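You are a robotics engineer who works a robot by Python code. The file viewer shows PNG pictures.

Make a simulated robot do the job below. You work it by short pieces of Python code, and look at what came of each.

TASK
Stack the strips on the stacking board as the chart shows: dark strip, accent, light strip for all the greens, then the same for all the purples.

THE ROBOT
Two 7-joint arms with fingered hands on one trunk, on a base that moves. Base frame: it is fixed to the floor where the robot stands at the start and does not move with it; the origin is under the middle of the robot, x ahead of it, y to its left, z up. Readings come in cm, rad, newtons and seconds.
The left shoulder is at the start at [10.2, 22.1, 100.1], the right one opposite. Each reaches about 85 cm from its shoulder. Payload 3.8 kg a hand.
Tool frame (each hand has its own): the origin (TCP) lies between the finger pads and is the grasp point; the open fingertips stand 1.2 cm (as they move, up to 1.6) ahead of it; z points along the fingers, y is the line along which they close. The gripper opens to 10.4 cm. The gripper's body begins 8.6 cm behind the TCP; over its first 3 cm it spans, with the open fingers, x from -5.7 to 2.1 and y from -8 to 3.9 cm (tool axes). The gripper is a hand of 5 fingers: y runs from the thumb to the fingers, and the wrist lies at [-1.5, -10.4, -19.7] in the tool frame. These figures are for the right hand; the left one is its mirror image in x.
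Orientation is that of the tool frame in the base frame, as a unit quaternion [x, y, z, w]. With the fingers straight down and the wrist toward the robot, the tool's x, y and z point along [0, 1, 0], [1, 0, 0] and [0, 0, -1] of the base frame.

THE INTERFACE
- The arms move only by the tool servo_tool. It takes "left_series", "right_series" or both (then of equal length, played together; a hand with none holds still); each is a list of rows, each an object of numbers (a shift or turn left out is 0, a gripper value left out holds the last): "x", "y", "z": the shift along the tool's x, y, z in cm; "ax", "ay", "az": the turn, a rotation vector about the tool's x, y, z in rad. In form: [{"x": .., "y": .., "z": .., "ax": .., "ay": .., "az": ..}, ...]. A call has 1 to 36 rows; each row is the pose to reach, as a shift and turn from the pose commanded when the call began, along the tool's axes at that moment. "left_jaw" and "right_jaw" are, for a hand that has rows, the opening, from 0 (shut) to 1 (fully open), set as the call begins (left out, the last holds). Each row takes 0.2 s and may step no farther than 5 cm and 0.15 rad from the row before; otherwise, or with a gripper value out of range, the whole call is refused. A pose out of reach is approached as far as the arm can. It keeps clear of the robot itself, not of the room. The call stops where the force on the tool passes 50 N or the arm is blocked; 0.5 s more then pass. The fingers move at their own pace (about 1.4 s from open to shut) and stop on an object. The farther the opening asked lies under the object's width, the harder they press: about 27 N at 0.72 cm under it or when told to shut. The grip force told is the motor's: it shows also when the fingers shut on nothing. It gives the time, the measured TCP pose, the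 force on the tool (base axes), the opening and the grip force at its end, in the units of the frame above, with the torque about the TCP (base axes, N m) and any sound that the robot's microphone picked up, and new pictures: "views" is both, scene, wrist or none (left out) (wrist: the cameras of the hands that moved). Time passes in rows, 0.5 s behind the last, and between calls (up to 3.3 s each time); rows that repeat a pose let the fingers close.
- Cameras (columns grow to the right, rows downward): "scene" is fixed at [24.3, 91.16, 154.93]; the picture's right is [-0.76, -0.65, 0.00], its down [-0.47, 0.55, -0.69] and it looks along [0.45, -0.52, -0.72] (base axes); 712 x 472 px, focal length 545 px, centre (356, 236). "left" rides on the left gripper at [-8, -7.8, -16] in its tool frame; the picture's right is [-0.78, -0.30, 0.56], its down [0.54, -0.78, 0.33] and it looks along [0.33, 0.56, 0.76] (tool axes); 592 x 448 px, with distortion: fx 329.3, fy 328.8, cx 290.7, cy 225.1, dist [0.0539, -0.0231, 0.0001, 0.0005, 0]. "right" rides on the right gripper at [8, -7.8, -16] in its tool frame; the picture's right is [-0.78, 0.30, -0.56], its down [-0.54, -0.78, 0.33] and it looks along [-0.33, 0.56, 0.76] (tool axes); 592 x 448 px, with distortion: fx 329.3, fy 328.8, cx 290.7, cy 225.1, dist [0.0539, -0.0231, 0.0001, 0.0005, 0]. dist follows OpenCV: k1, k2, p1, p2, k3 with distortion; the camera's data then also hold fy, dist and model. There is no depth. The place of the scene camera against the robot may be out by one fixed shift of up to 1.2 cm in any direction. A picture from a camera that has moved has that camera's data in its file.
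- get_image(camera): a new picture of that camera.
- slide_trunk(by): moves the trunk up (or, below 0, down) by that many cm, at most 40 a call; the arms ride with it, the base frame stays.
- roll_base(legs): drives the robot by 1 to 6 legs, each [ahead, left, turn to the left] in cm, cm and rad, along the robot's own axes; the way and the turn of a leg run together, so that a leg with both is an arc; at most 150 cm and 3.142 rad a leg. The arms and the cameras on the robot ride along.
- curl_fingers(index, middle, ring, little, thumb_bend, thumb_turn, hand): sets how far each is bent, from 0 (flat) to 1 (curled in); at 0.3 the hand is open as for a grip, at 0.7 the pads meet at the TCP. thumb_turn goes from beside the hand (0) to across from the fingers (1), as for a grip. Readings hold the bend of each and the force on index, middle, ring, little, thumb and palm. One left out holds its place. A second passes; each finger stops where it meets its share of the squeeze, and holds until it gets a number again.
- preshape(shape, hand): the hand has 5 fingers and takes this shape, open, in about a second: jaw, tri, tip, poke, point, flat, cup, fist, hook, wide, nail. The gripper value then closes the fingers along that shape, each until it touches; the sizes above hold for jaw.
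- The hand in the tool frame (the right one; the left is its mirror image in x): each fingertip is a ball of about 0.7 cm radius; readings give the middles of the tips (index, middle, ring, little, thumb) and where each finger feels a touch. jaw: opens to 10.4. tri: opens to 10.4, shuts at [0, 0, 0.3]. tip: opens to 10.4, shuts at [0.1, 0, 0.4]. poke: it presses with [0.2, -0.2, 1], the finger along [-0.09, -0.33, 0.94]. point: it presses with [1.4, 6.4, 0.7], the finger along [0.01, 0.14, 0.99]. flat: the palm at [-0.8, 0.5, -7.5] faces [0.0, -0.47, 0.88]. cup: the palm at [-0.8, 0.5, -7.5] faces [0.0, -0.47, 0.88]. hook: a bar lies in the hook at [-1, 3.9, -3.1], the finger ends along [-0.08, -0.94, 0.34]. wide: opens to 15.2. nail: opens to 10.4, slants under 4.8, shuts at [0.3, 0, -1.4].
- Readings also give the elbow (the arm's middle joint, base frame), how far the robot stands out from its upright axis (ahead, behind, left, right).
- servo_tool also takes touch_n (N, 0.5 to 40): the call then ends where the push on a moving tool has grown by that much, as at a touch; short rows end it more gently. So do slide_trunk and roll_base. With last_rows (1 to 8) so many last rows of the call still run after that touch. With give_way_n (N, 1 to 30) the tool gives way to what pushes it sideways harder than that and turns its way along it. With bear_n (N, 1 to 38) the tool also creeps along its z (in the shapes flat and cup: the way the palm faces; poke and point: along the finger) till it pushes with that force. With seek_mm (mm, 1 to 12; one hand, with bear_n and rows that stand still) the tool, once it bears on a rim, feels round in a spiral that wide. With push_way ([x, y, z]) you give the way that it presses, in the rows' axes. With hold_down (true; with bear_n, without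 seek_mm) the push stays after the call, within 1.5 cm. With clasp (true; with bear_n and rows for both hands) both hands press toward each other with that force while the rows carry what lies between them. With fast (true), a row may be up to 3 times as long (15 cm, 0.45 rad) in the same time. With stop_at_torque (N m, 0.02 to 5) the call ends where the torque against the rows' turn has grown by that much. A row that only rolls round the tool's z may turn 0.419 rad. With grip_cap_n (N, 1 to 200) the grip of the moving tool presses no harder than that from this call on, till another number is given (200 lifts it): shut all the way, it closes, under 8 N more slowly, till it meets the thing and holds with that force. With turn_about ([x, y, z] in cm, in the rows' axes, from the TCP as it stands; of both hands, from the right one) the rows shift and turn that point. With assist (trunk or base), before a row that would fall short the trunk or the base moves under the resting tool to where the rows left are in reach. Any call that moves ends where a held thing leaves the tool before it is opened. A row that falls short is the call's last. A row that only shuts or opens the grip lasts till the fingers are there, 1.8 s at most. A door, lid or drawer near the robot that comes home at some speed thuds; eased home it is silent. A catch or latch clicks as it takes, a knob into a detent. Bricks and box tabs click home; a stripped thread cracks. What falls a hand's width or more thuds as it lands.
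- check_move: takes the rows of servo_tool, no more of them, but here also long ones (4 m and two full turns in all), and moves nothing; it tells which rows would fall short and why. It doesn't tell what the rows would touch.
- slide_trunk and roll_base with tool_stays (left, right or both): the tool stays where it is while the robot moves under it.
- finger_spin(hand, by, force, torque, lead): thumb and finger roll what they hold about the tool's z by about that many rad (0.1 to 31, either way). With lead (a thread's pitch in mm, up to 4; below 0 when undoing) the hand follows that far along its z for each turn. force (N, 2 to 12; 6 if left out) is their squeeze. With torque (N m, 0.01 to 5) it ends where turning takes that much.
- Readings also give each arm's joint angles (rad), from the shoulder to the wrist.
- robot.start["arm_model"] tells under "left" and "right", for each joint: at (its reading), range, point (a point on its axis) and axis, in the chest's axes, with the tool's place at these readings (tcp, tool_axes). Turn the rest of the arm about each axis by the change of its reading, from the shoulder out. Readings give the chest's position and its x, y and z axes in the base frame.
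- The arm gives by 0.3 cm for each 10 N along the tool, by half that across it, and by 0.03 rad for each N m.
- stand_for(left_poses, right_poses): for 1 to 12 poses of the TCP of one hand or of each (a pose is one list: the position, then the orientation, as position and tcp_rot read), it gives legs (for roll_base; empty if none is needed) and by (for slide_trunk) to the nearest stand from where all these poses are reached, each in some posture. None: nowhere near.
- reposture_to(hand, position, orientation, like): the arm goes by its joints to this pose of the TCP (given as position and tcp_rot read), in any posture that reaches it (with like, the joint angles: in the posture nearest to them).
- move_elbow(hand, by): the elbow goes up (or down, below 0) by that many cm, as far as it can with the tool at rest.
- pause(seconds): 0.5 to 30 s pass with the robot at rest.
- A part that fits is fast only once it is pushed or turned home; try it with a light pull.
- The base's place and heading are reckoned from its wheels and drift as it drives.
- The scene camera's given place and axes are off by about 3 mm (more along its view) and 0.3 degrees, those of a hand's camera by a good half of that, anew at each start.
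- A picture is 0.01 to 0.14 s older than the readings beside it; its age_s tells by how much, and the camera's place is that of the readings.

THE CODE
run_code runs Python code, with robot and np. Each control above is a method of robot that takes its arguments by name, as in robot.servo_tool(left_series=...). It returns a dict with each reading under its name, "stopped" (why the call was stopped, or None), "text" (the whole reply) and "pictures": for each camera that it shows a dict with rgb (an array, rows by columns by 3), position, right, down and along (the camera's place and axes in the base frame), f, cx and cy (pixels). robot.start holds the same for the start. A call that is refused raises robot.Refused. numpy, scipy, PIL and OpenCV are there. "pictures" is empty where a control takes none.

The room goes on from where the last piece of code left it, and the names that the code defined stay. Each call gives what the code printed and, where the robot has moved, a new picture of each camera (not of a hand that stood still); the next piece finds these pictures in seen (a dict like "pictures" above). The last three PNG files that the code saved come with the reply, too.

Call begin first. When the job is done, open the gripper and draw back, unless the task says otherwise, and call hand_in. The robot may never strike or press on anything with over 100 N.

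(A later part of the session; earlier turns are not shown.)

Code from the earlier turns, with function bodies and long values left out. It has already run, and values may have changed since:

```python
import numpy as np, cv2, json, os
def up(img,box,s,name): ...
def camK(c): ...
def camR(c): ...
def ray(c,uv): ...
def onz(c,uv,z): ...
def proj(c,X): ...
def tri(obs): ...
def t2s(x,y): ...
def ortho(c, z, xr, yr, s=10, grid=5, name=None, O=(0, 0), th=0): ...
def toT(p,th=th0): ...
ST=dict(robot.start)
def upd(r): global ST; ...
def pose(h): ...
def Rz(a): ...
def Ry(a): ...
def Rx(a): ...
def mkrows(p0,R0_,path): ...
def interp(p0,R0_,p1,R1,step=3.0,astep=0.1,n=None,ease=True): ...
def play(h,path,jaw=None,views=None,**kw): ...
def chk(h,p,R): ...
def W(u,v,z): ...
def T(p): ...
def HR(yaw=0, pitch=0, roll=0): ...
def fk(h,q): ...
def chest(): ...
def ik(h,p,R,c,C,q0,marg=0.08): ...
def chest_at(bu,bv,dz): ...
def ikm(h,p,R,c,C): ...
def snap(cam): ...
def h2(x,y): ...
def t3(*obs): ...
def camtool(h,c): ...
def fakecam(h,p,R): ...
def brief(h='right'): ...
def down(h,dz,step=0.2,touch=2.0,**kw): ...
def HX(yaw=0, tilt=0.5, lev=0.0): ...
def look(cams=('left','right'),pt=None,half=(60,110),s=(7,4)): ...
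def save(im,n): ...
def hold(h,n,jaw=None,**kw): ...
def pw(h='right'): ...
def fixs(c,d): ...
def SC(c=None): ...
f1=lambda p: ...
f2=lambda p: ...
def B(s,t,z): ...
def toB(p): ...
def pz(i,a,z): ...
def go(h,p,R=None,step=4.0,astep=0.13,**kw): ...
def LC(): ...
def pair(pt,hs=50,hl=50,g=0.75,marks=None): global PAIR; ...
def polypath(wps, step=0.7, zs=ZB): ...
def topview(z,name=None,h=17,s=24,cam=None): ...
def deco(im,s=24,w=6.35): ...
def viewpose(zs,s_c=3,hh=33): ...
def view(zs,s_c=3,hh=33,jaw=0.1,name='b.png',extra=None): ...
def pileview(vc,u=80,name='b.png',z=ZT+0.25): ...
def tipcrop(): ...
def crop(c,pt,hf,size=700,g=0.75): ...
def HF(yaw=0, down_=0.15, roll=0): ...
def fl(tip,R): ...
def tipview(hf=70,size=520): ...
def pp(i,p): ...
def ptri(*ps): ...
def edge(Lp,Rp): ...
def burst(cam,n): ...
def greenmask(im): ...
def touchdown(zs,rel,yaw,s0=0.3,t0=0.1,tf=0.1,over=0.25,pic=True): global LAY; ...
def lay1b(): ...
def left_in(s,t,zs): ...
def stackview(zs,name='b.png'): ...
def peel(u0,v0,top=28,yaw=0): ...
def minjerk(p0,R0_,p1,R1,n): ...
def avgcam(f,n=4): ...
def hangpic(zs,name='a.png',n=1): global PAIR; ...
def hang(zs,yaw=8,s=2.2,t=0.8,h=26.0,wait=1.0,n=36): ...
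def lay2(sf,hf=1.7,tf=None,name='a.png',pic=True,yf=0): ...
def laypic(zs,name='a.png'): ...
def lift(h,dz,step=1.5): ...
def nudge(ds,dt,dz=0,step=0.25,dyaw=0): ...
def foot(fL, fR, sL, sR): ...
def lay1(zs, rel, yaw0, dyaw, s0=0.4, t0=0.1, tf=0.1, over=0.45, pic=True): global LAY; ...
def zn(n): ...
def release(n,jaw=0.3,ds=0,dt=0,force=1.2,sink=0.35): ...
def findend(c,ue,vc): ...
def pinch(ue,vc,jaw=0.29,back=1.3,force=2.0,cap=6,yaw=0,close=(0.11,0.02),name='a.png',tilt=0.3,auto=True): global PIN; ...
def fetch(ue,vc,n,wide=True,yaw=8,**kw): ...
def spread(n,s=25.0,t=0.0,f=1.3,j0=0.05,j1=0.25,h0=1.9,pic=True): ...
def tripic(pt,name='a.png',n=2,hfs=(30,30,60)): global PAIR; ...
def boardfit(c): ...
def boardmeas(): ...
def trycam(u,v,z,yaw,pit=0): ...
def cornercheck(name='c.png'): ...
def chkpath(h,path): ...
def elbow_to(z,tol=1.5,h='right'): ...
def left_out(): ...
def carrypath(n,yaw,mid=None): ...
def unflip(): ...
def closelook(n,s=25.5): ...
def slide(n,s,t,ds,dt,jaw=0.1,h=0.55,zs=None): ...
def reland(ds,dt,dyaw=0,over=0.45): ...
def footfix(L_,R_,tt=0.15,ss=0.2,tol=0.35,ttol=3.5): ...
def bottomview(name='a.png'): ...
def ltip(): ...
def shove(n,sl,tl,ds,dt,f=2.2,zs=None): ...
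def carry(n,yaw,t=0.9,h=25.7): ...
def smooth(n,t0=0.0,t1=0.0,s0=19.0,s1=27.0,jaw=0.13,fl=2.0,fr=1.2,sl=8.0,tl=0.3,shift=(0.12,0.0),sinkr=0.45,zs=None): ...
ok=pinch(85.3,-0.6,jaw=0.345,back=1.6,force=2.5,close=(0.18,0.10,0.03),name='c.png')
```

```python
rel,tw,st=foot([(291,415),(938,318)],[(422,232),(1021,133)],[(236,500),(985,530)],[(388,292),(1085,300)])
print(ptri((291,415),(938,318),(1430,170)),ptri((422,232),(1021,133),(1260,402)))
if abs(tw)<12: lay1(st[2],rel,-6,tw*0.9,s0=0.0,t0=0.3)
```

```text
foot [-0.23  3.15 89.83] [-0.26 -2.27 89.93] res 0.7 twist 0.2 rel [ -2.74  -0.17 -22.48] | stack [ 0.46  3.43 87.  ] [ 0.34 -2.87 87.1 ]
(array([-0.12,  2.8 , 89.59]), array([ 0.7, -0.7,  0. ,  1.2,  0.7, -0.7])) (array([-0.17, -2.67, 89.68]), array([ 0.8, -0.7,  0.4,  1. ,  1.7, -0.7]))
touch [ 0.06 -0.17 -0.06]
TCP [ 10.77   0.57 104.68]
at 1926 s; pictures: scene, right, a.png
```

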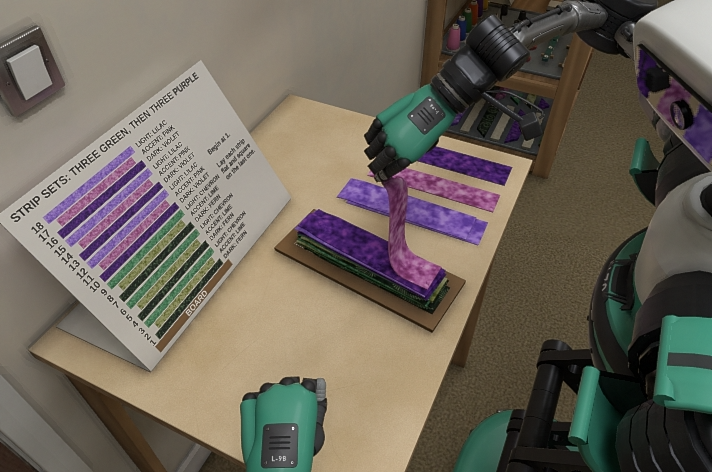

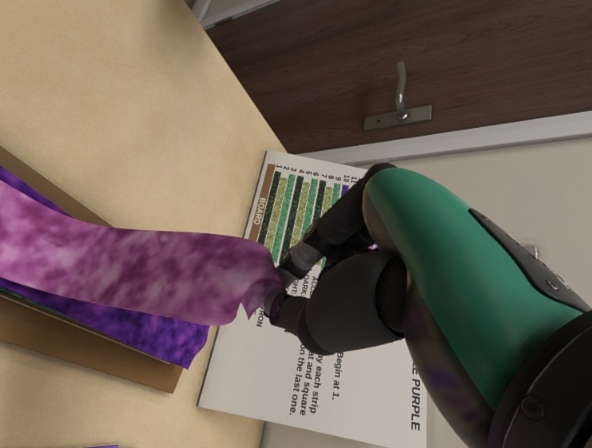

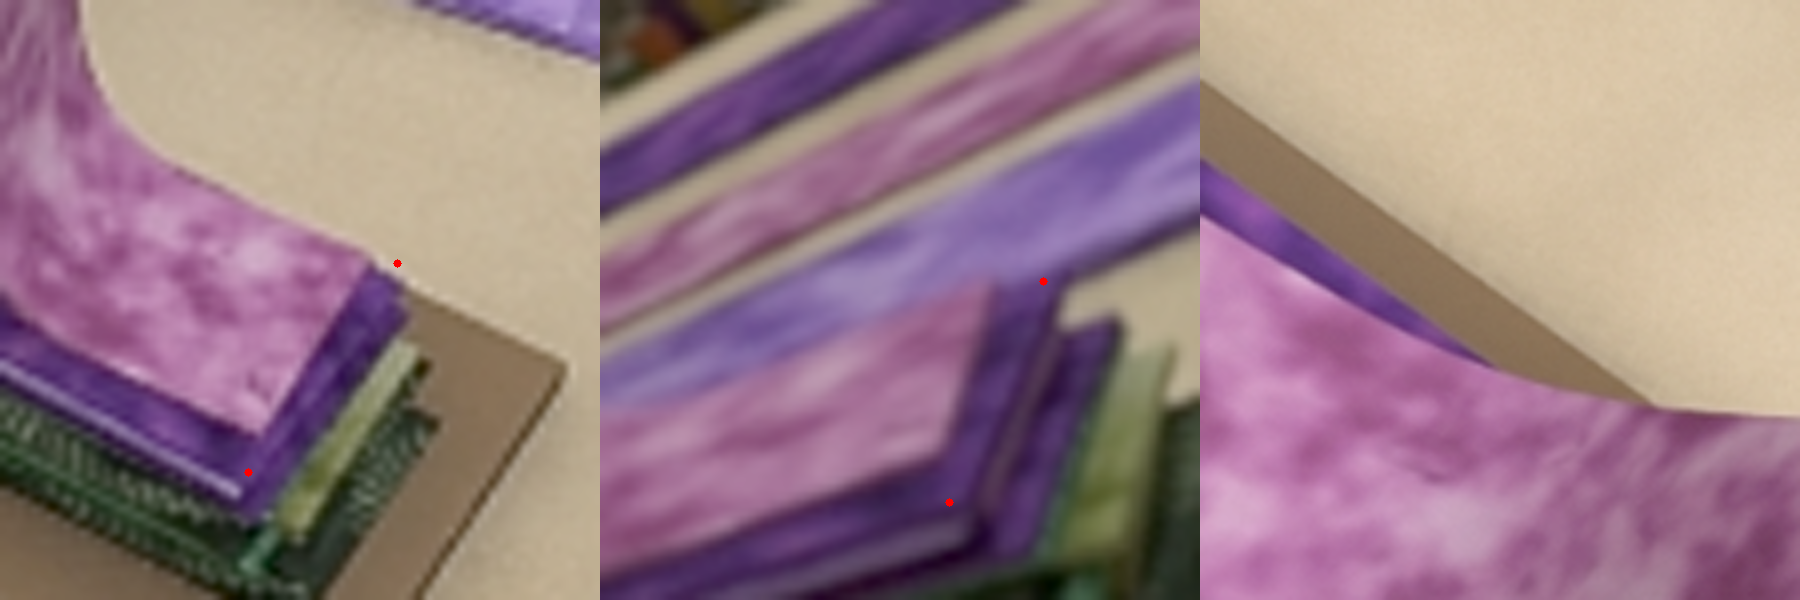

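```python
footfix([(260,438),(940,455)],[(372,257),(998,275)],ss=0.0,tt=0.2)
```

```text
[ 0.66  2.64 87.49] [ 0.89 -2.61 87.62] [ 0.78  0.02 87.55] twist -2.5
at 1926 s; pictures: none, as the robot has not moved
```

```python
reland(-0.65,0.15,-1.5)
```

```text
touch [ 0.15 -0.08 -0.06]
TCP [ 10.17   0.49 104.74]
at 1946 s; pictures: scene, right, a.png
```

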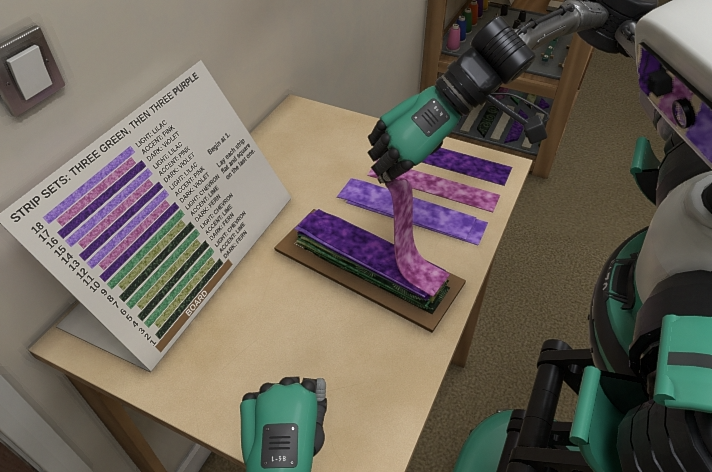

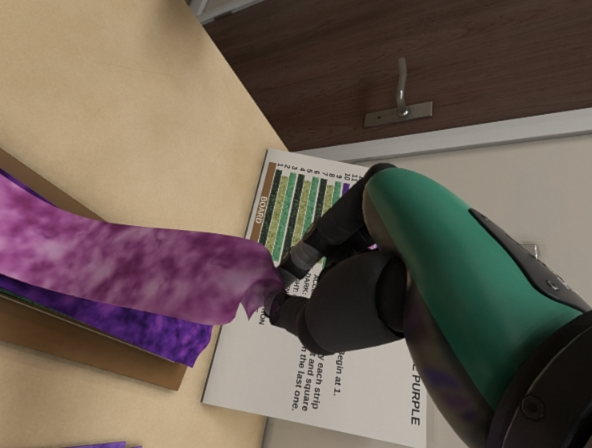

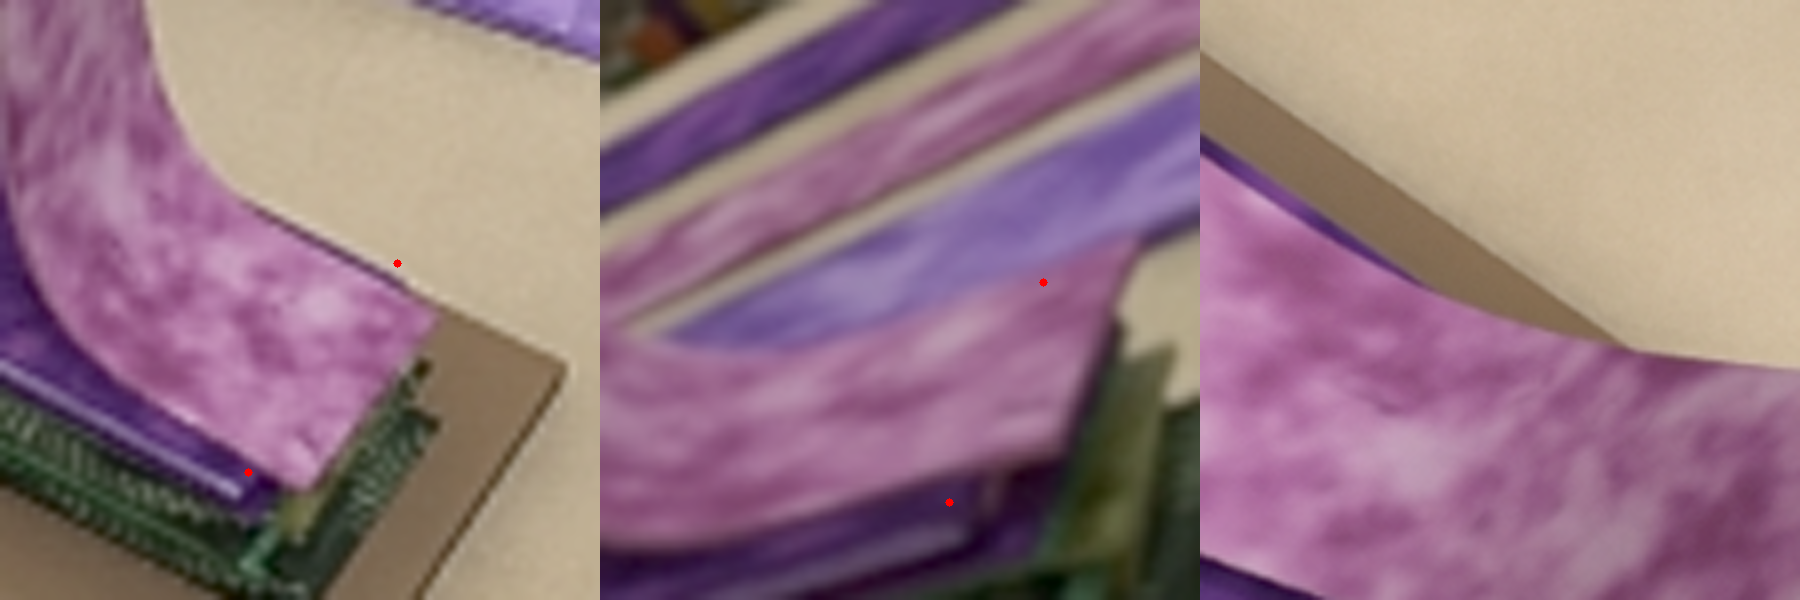

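```python
print(ptri((303,492),(1062,440),None)[0],ptri((440,318),(1143,232),None)[0])
lay2(24.0,hf=2.8,tf=0.25);print(ST['right_joint angles'],T(ST['right_elbow']))
```

```text
[-0.69  3.22 87.33] [-0.99 -1.9  87.64]
TCP [24.    0.15 89.74]
[1.658, 0.806, -1.597, 1.637, 1.716, -0.784, -0.812] [ 52.45  -8.56 111.4 ]
at 1953 s; pictures: scene, right, a.png
```

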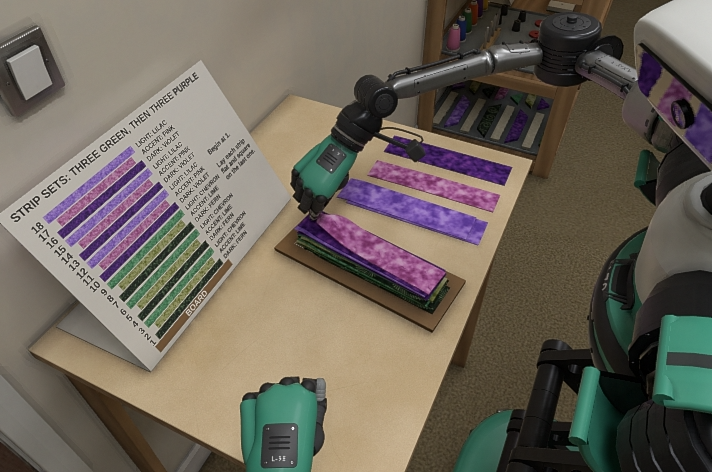

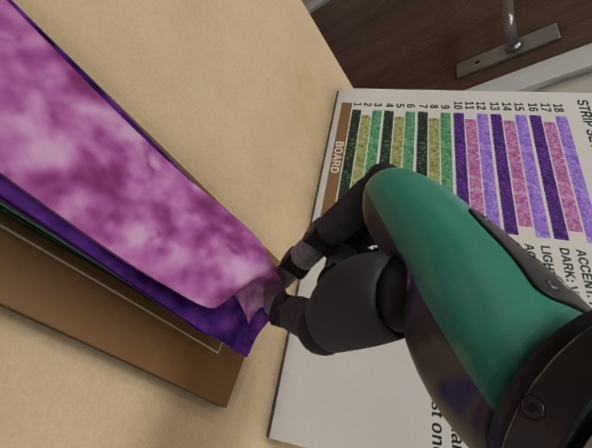

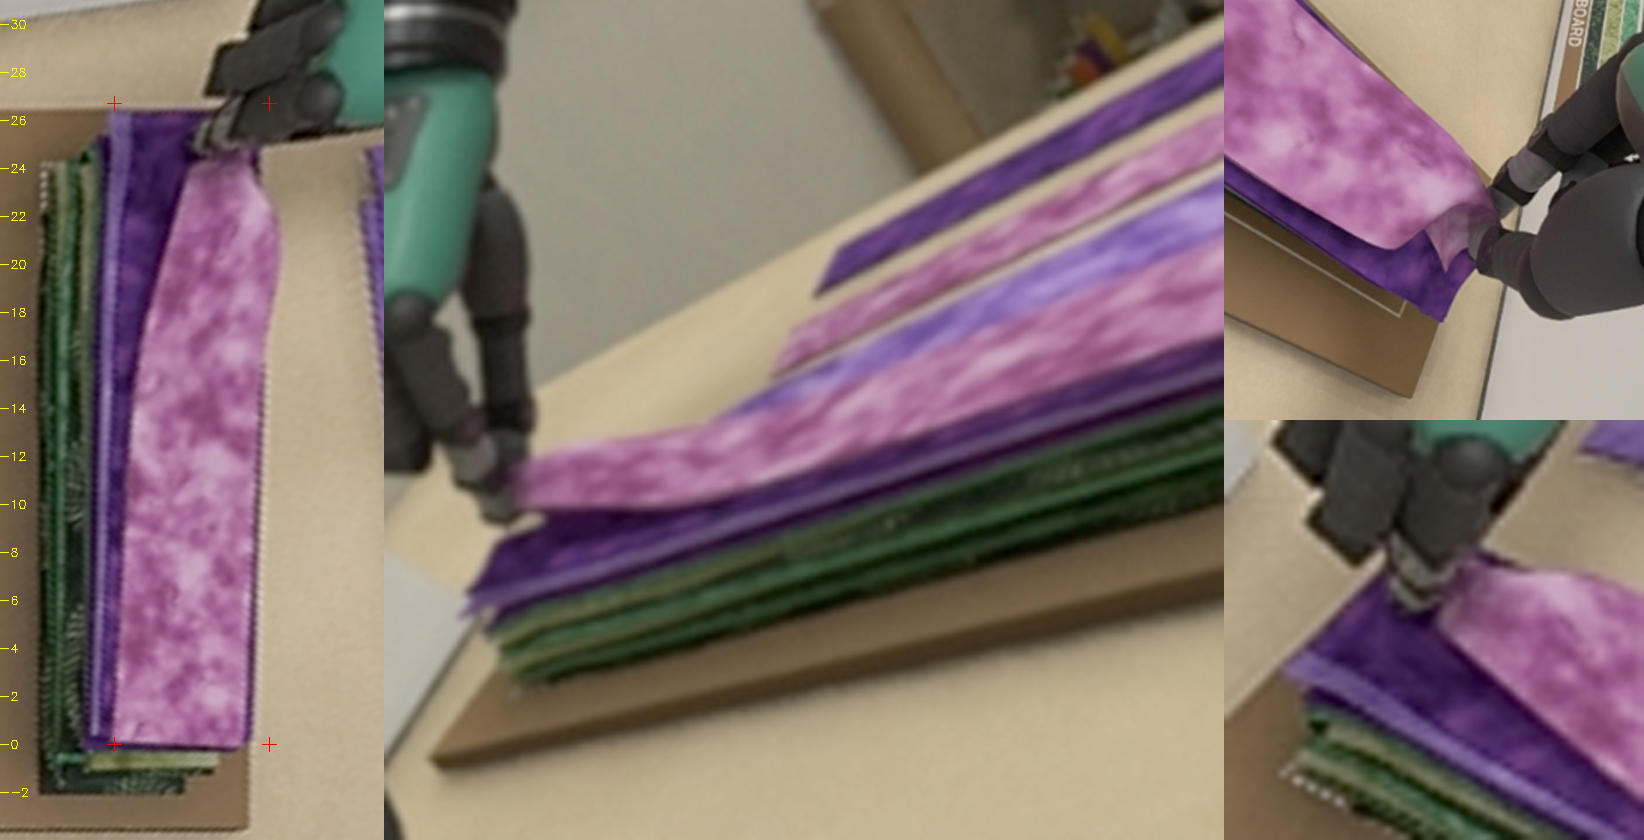

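```python
zs=LAY['zs']
play('right',polypath([(24.3,0.55,2.8,0,0.7),(24.45,0.6,2.2,0,0.68)],0.3,zs));tv0=tipview(90,420)
hold('right',6,jaw=0.35);brief();tv=tipview(90,420)
lift('right',1.2,0.5);lift('right',4);N=14
stackview(zn(14)-0.4);save(np.hstack([tv0,tv]),'c.png');print(ST['right_joint angles'])
```

```text
right pos [83.91 23.85 89.39] F [0.7, -0.6, 1.3] w 3.7 gf 0.0 ff [0.0, 0.0, 0.0, 0.0, 0.0, 0.0] tips [0.06, 2.54, 0.38] [0.0, -2.62, 0.31] t 1957.5
[2.03, 0.962, -1.513, 2.096, 1.553, -1.428, 0.787]
at 1964 s; pictures: scene, right, b.png, c.png
```

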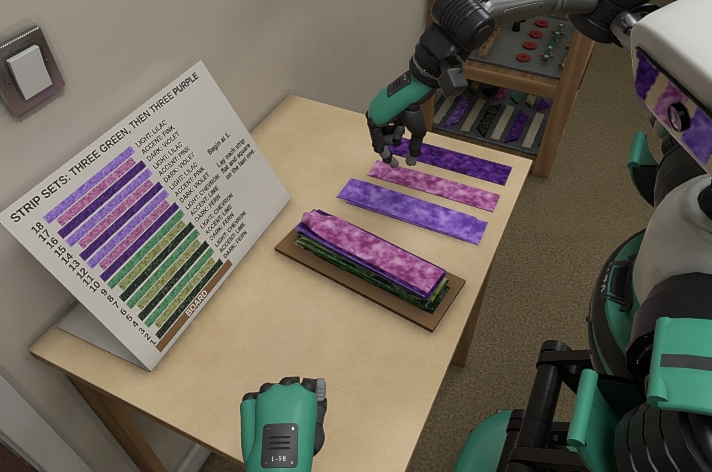

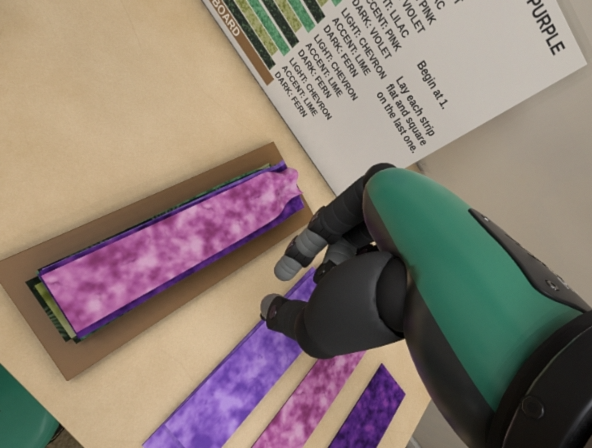

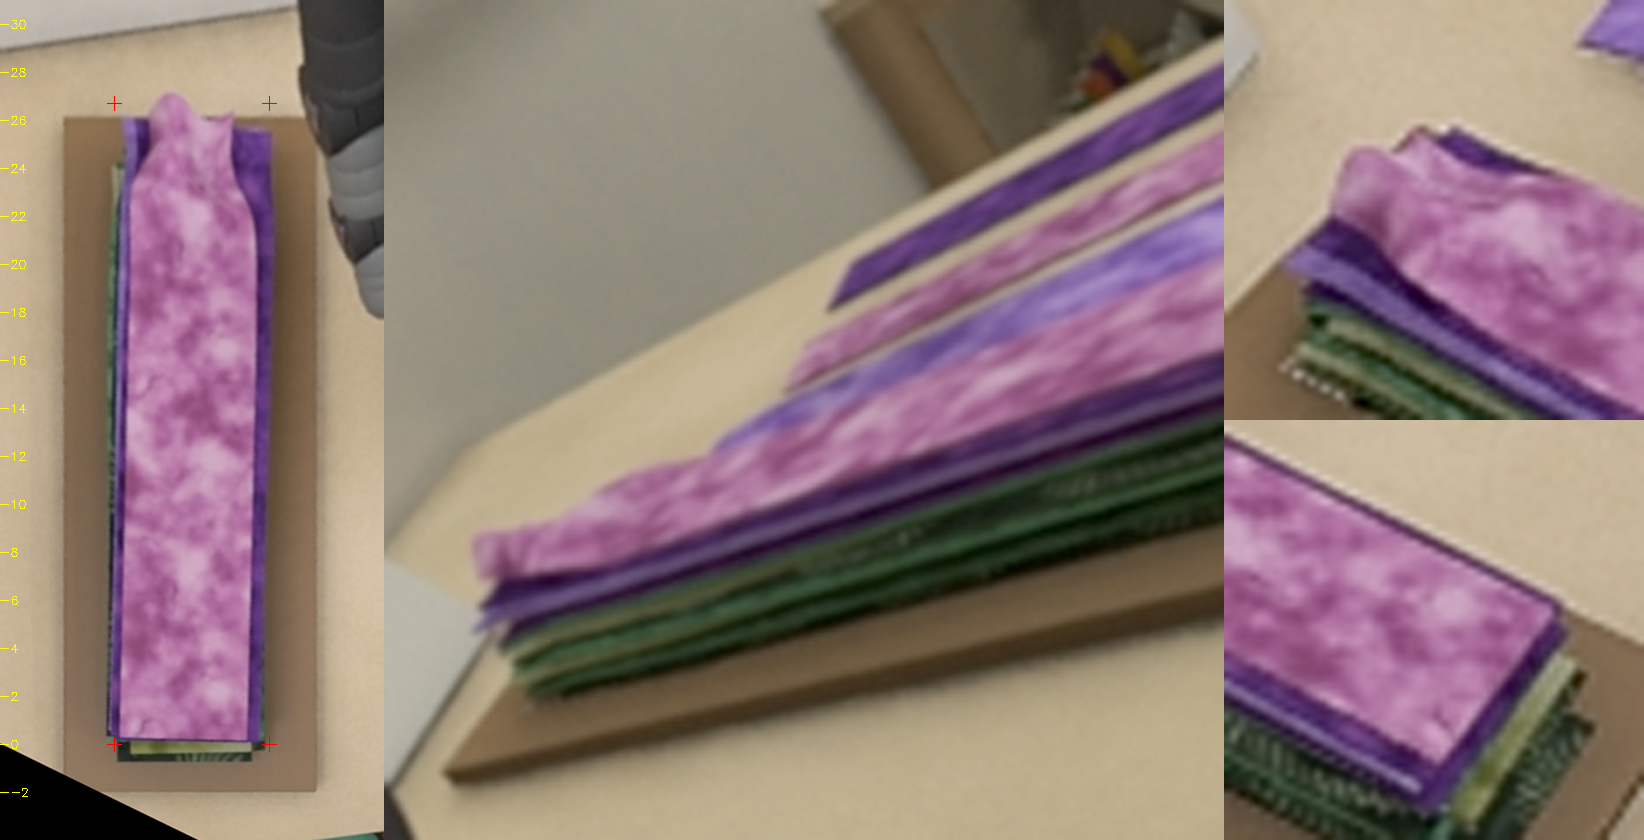

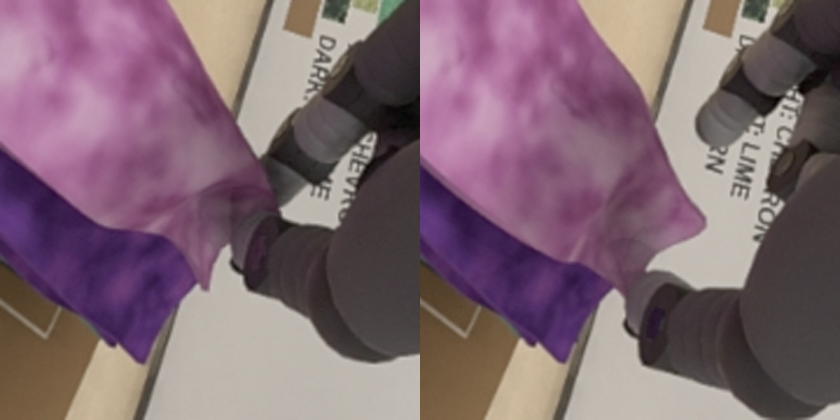

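```python
smooth(14,t0=0.1,t1=0.1,s0=18.0,s1=27.2,tl=0.15,zs=zn(14)-0.25,sinkr=0.35,fr=1.4)
```

```text
left tip [ 7.95  0.27 87.71] [ 7.96  0.3  87.47] [0.3, 0.1, 2.0]
right [27.32  0.11 87.53] [0.5, -0.2, -0.1] left [ 6.95  0.34 87.33] [0.5, -1.4, 1.9] elbow [ 53.52  -7.25 108.7 ]
at 2002 s; pictures: scene, b.png
```

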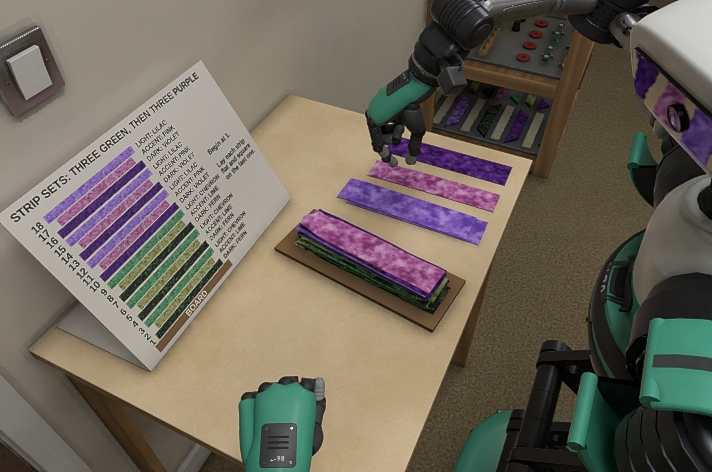

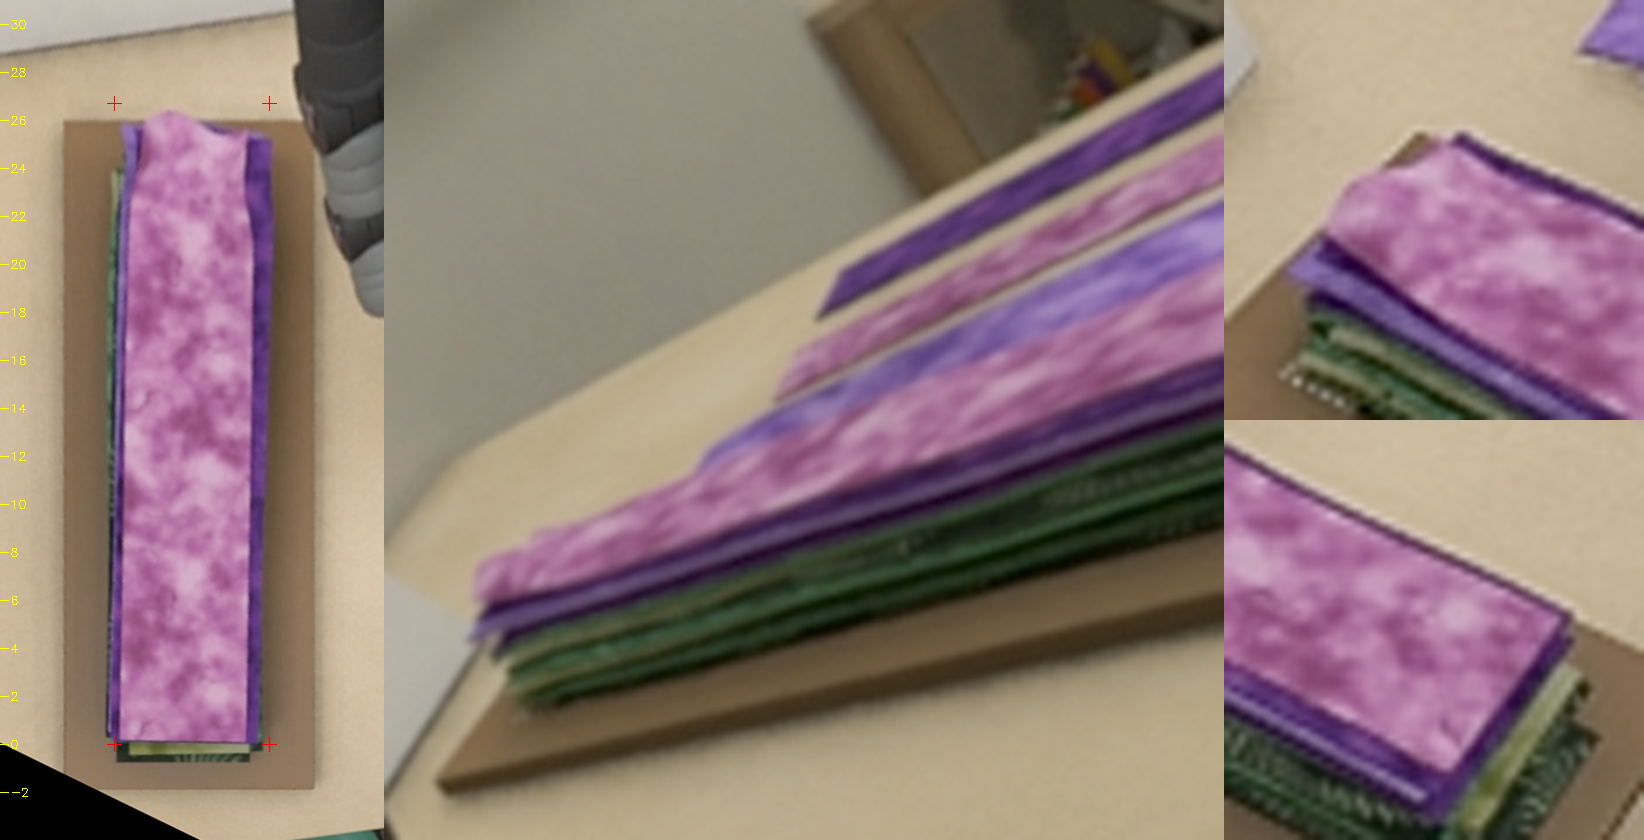

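```python
smooth(14,t0=0.3,t1=0.55,s0=20.0,s1=27.2,jaw=0.01,tl=0.15,zs=zn(14)-0.25,sinkr=0.35,fr=1.3,shift=(0.3,0))
```

```text
left tip [ 8.02  0.33 87.8 ] [ 7.96  0.23 87.45] [0.0, -0.3, 0.4]
right [27.12  0.65 87.62] [0.0, 0.6, -0.5] left [ 7.86  0.3  87.28] [-1.0, 0.4, 1.3] elbow [ 53.98  -6.71 108.33]
at 2039 s; pictures: scene, left, b.png
```

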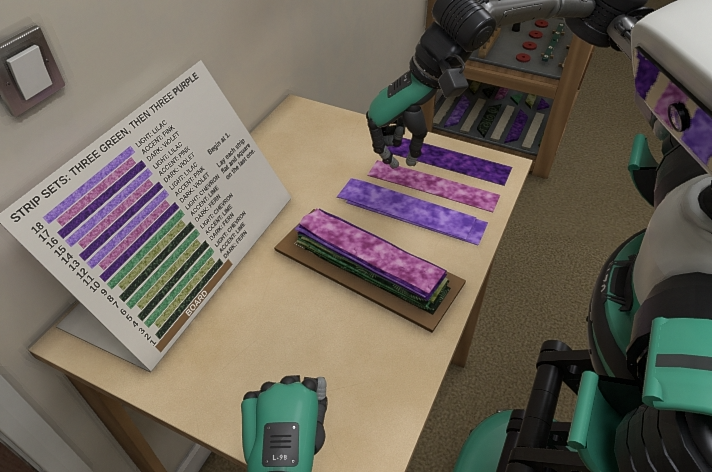

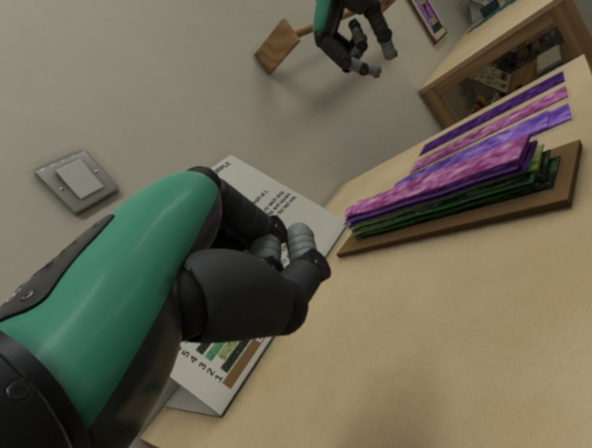

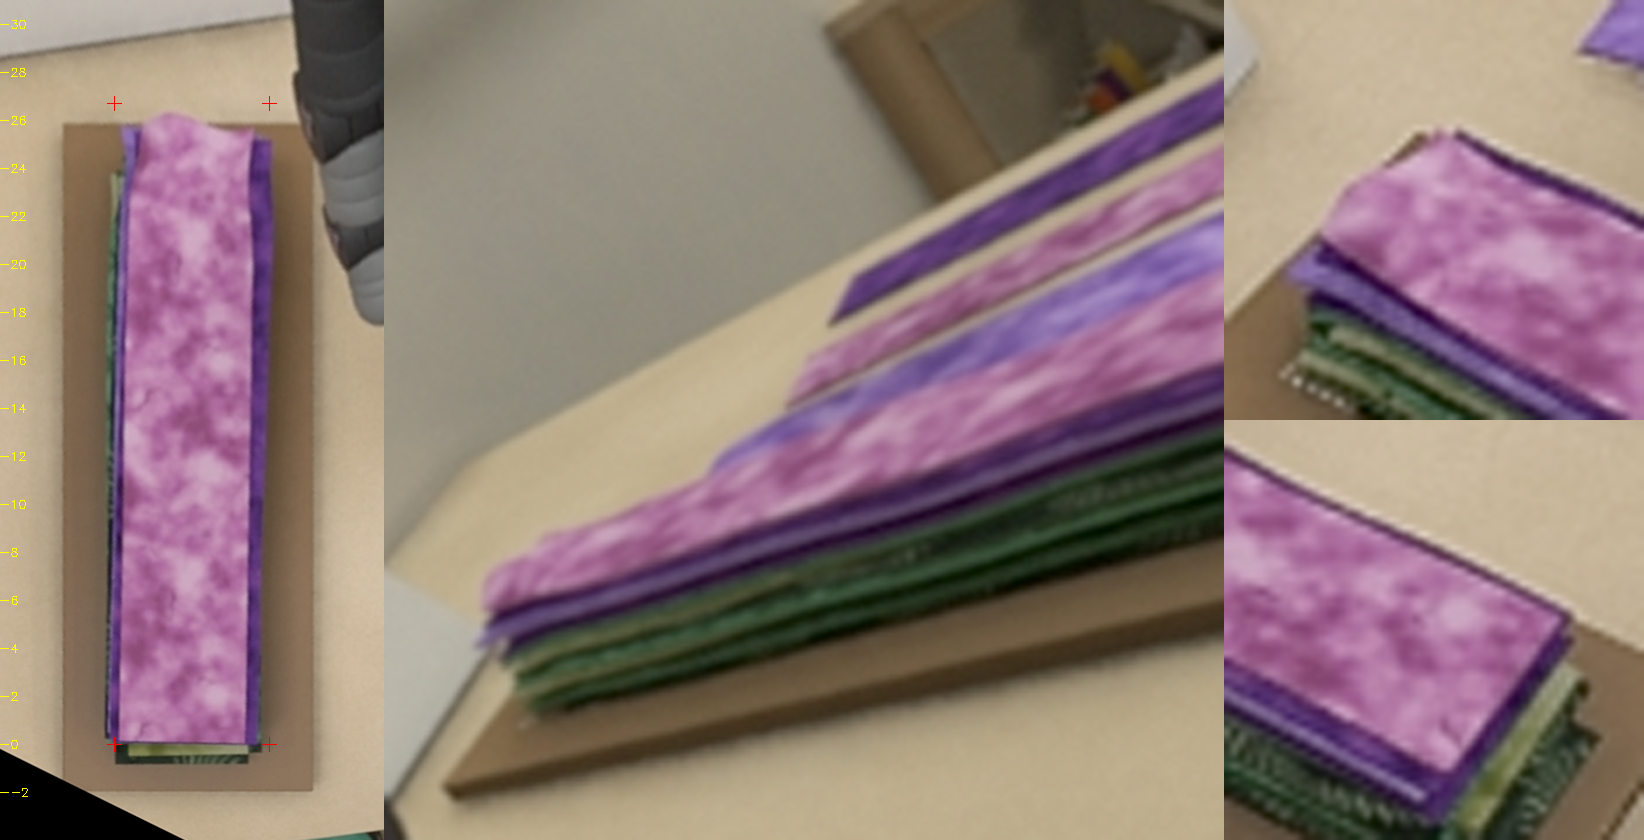

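```python
go('right',W(77,10,99),HX(0,0.3,0.025));elbow_to(103,2.0)
ok=pinch(85.45,8.1,jaw=0.29,back=1.35,force=2.3,close=(0.02,),name='c.png');print(ok,T(ST['right_elbow']),ST['right_joint angles'])
if ok: carry(14,22,t=1.3,h=25.3)
```

```text
elbow [ 45.5 -12.8 103.3] [1.031, 0.958, -0.506, 1.766, 1.693, -1.478, -1.066]
end 85.6 7.98 width 6.55
STOPPED: stopped in row 12 (right hand): the force on the tool changed by as much as was asked; the commanded pose now lies on the row's line, as far along as the tool got
right pos [84.18  8.11 83.48] F [-1.2, 0.3, 1.9] w 0.5 gf 6.3 ff [0.1, 0.1, 0.1, 0.0, 0.1, 0.0] tips [0.11, 0.82, 0.44] [-0.04, -0.84, 0.28] t 2052.1
right pos [83.31  8.07 87.71] F [0.8, 0.4, 0.3] w 0.59 gf 6.5 ff [0.0, 0.0, 0.0, 0.2, 0.1, 0.1] tips [0.08, 0.71, 0.31] [0.01, -0.84, 0.16] t 2054.4
True [ 43.04 -12.04  98.46] [0.77, 0.916, -0.492, 1.653, 1.552, -1.127, -1.452]
right pos [ 63.12   8.03 110.83] F [-0.2, -0.6, -0.2] w 0.54 gf 6.2 ff [0.0, 0.0, 0.1, 0.1, 0.0, 0.0] tips [0.08, 0.71, 0.31] [0.01, -0.84, 0.16] t 2061.1
after peel [0.105, 1.431, 0.661, 2.255, 2.101, -1.344, -1.0] [ 32.56 -18.79 110.5 ]
elbow [ 35.2 -17.6 106.8] [0.499, 1.29, 0.346, 2.251, 2.007, -1.478, -0.927]
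elbow [ 39.2 -15.5 103. ] [0.654, 1.082, 0.269, 2.253, 1.885, -1.655, -0.86]
every row is in reach
TCP [  2.45   1.16 113.39]
hang [1.374, 0.705, -0.531, 2.236, 1.717, -1.56, -0.557] [ 52.85  -7.61 107.16]
at 2074 s; pictures: scene, right, c.png, a.png
```

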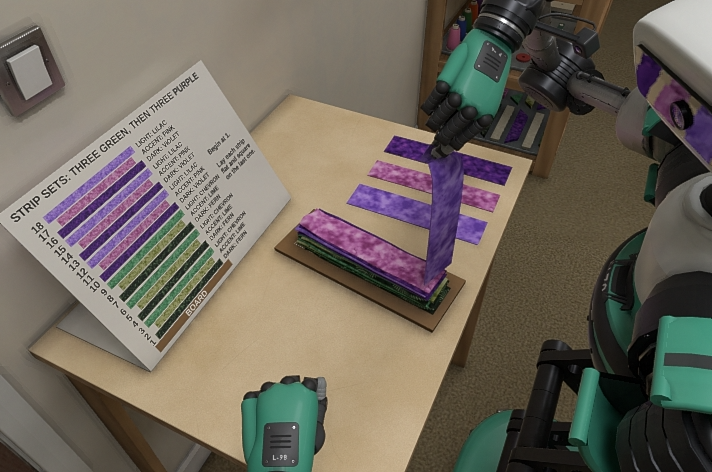

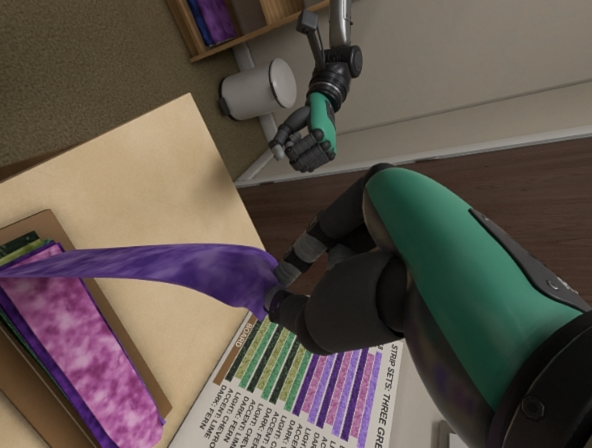

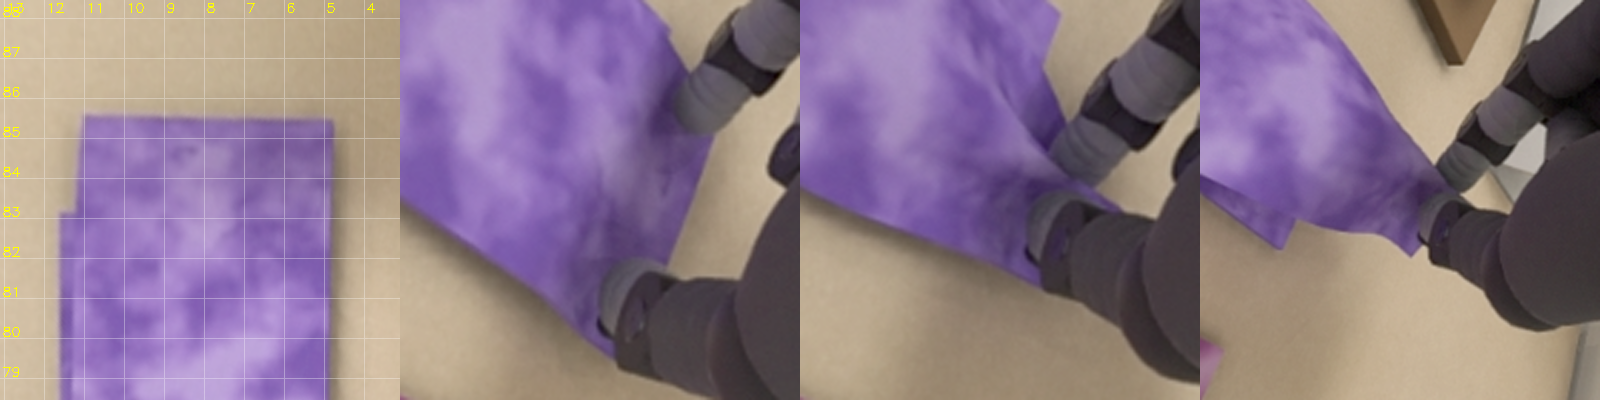

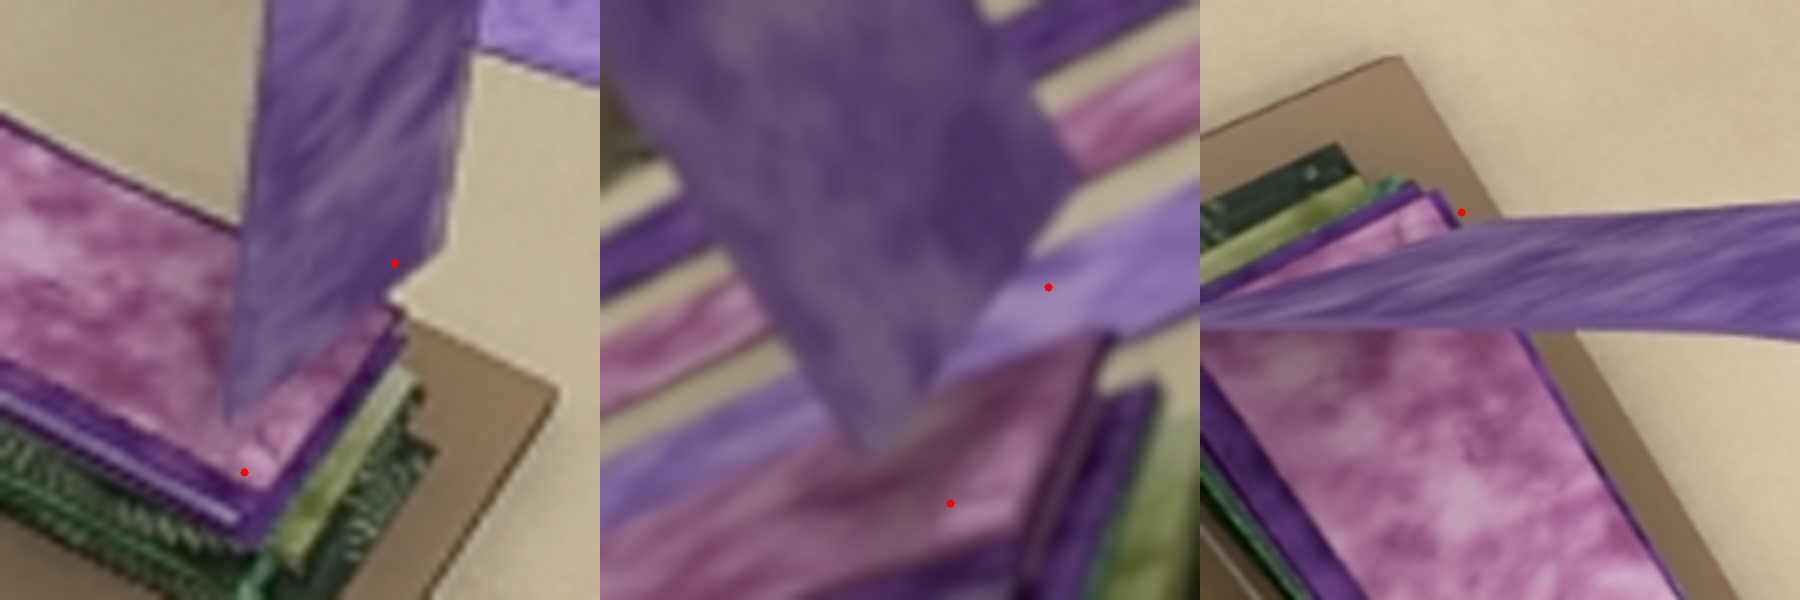

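```python
rel,tw,st=foot([(222,435),(875,468)],[(443,248),(1083,170)],[(262,492),(1016,528)],[(390,320),(1100,335)])
YAW=22+tw*0.95
hang(zn(14)-0.2,yaw=YAW,s=2.3,t=1.5,h=25.3,n=20);print(YAW)
```

```text
foot [ 1.11  3.26 88.67] [-0.49 -2.86 89.27] res 0.3 twist 14.7 rel [ -2.13  -0.96 -24.42] | stack [ 0.28  2.84 87.01] [ 0.14 -2.36 87.14]
TCP [  2.38   1.61 112.94]
35.92511493227543
at 2080 s; pictures: scene, right, a.png
```

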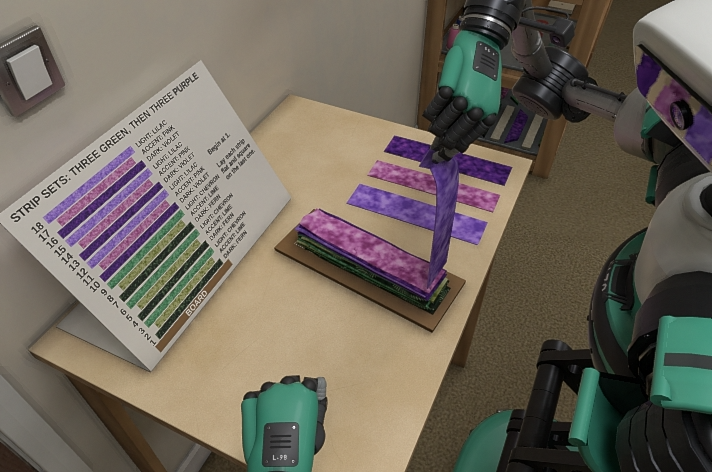

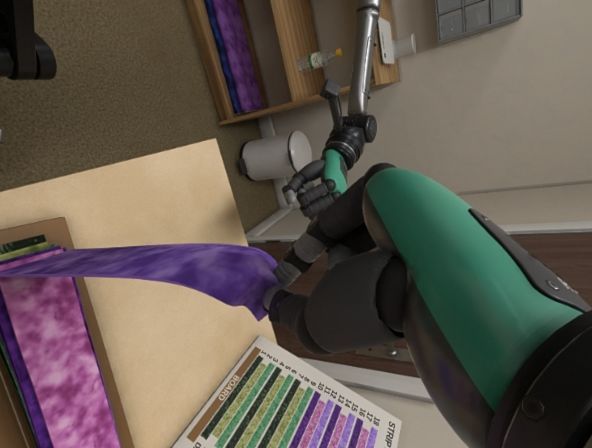

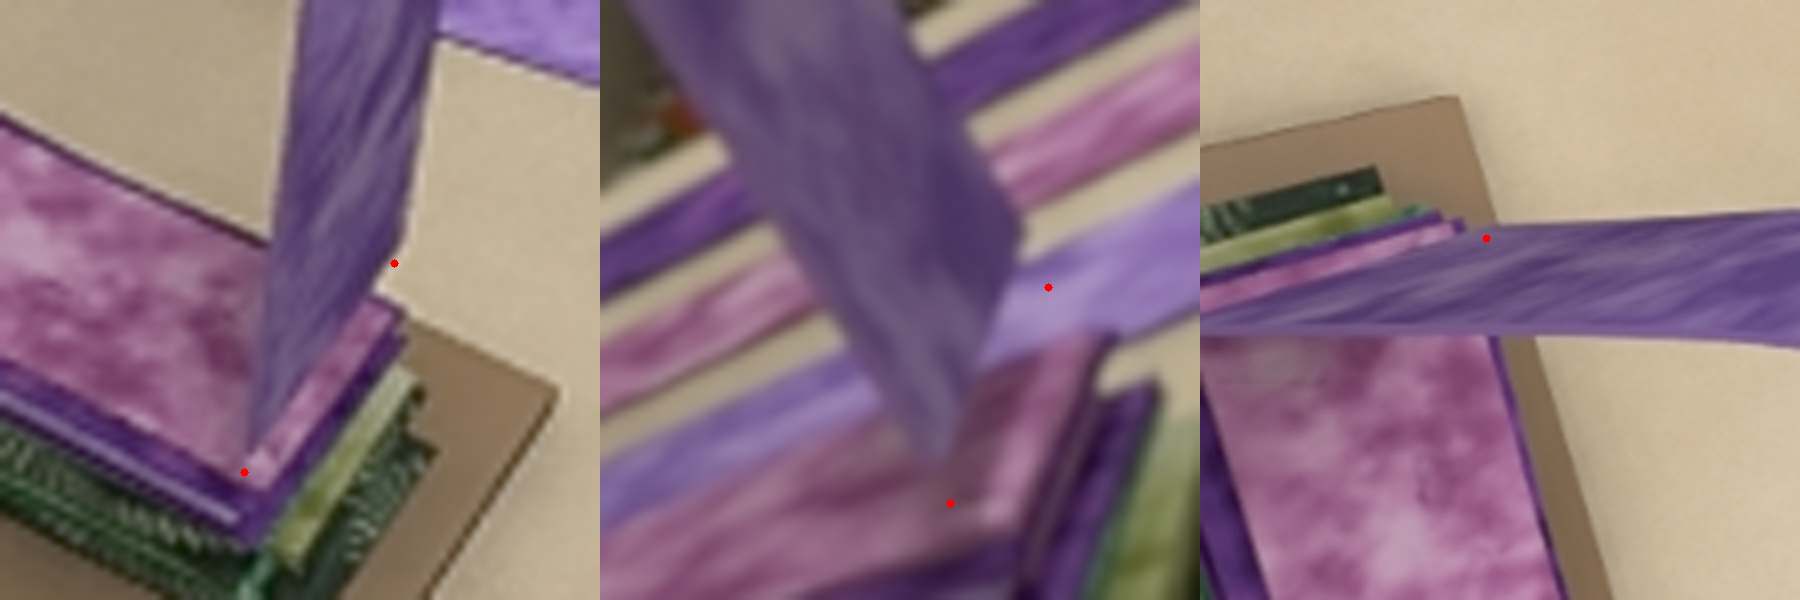

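```python
rel,tw,st=foot([(245,462),(938,475)],[(404,243),(1027,222)],[(262,492),(1016,528)],[(390,320),(1100,335)])
if abs(tw)<8: lay1(st[2],rel,YAW,tw*0.7,s0=-0.1,t0=0.25)
```

```text
foot [ 0.54  3.3  88.27] [ 0.33 -2.85 88.93] res 0.3 twist 2.0 rel [ -1.94  -1.39 -24.34] | stack [ 0.29  2.84 87.01] [ 0.14 -2.37 87.13]
touch [-0.15  0.06  0.14]
TCP [  9.94   1.15 106.49]
at 2092 s; pictures: scene, right, a.png
```

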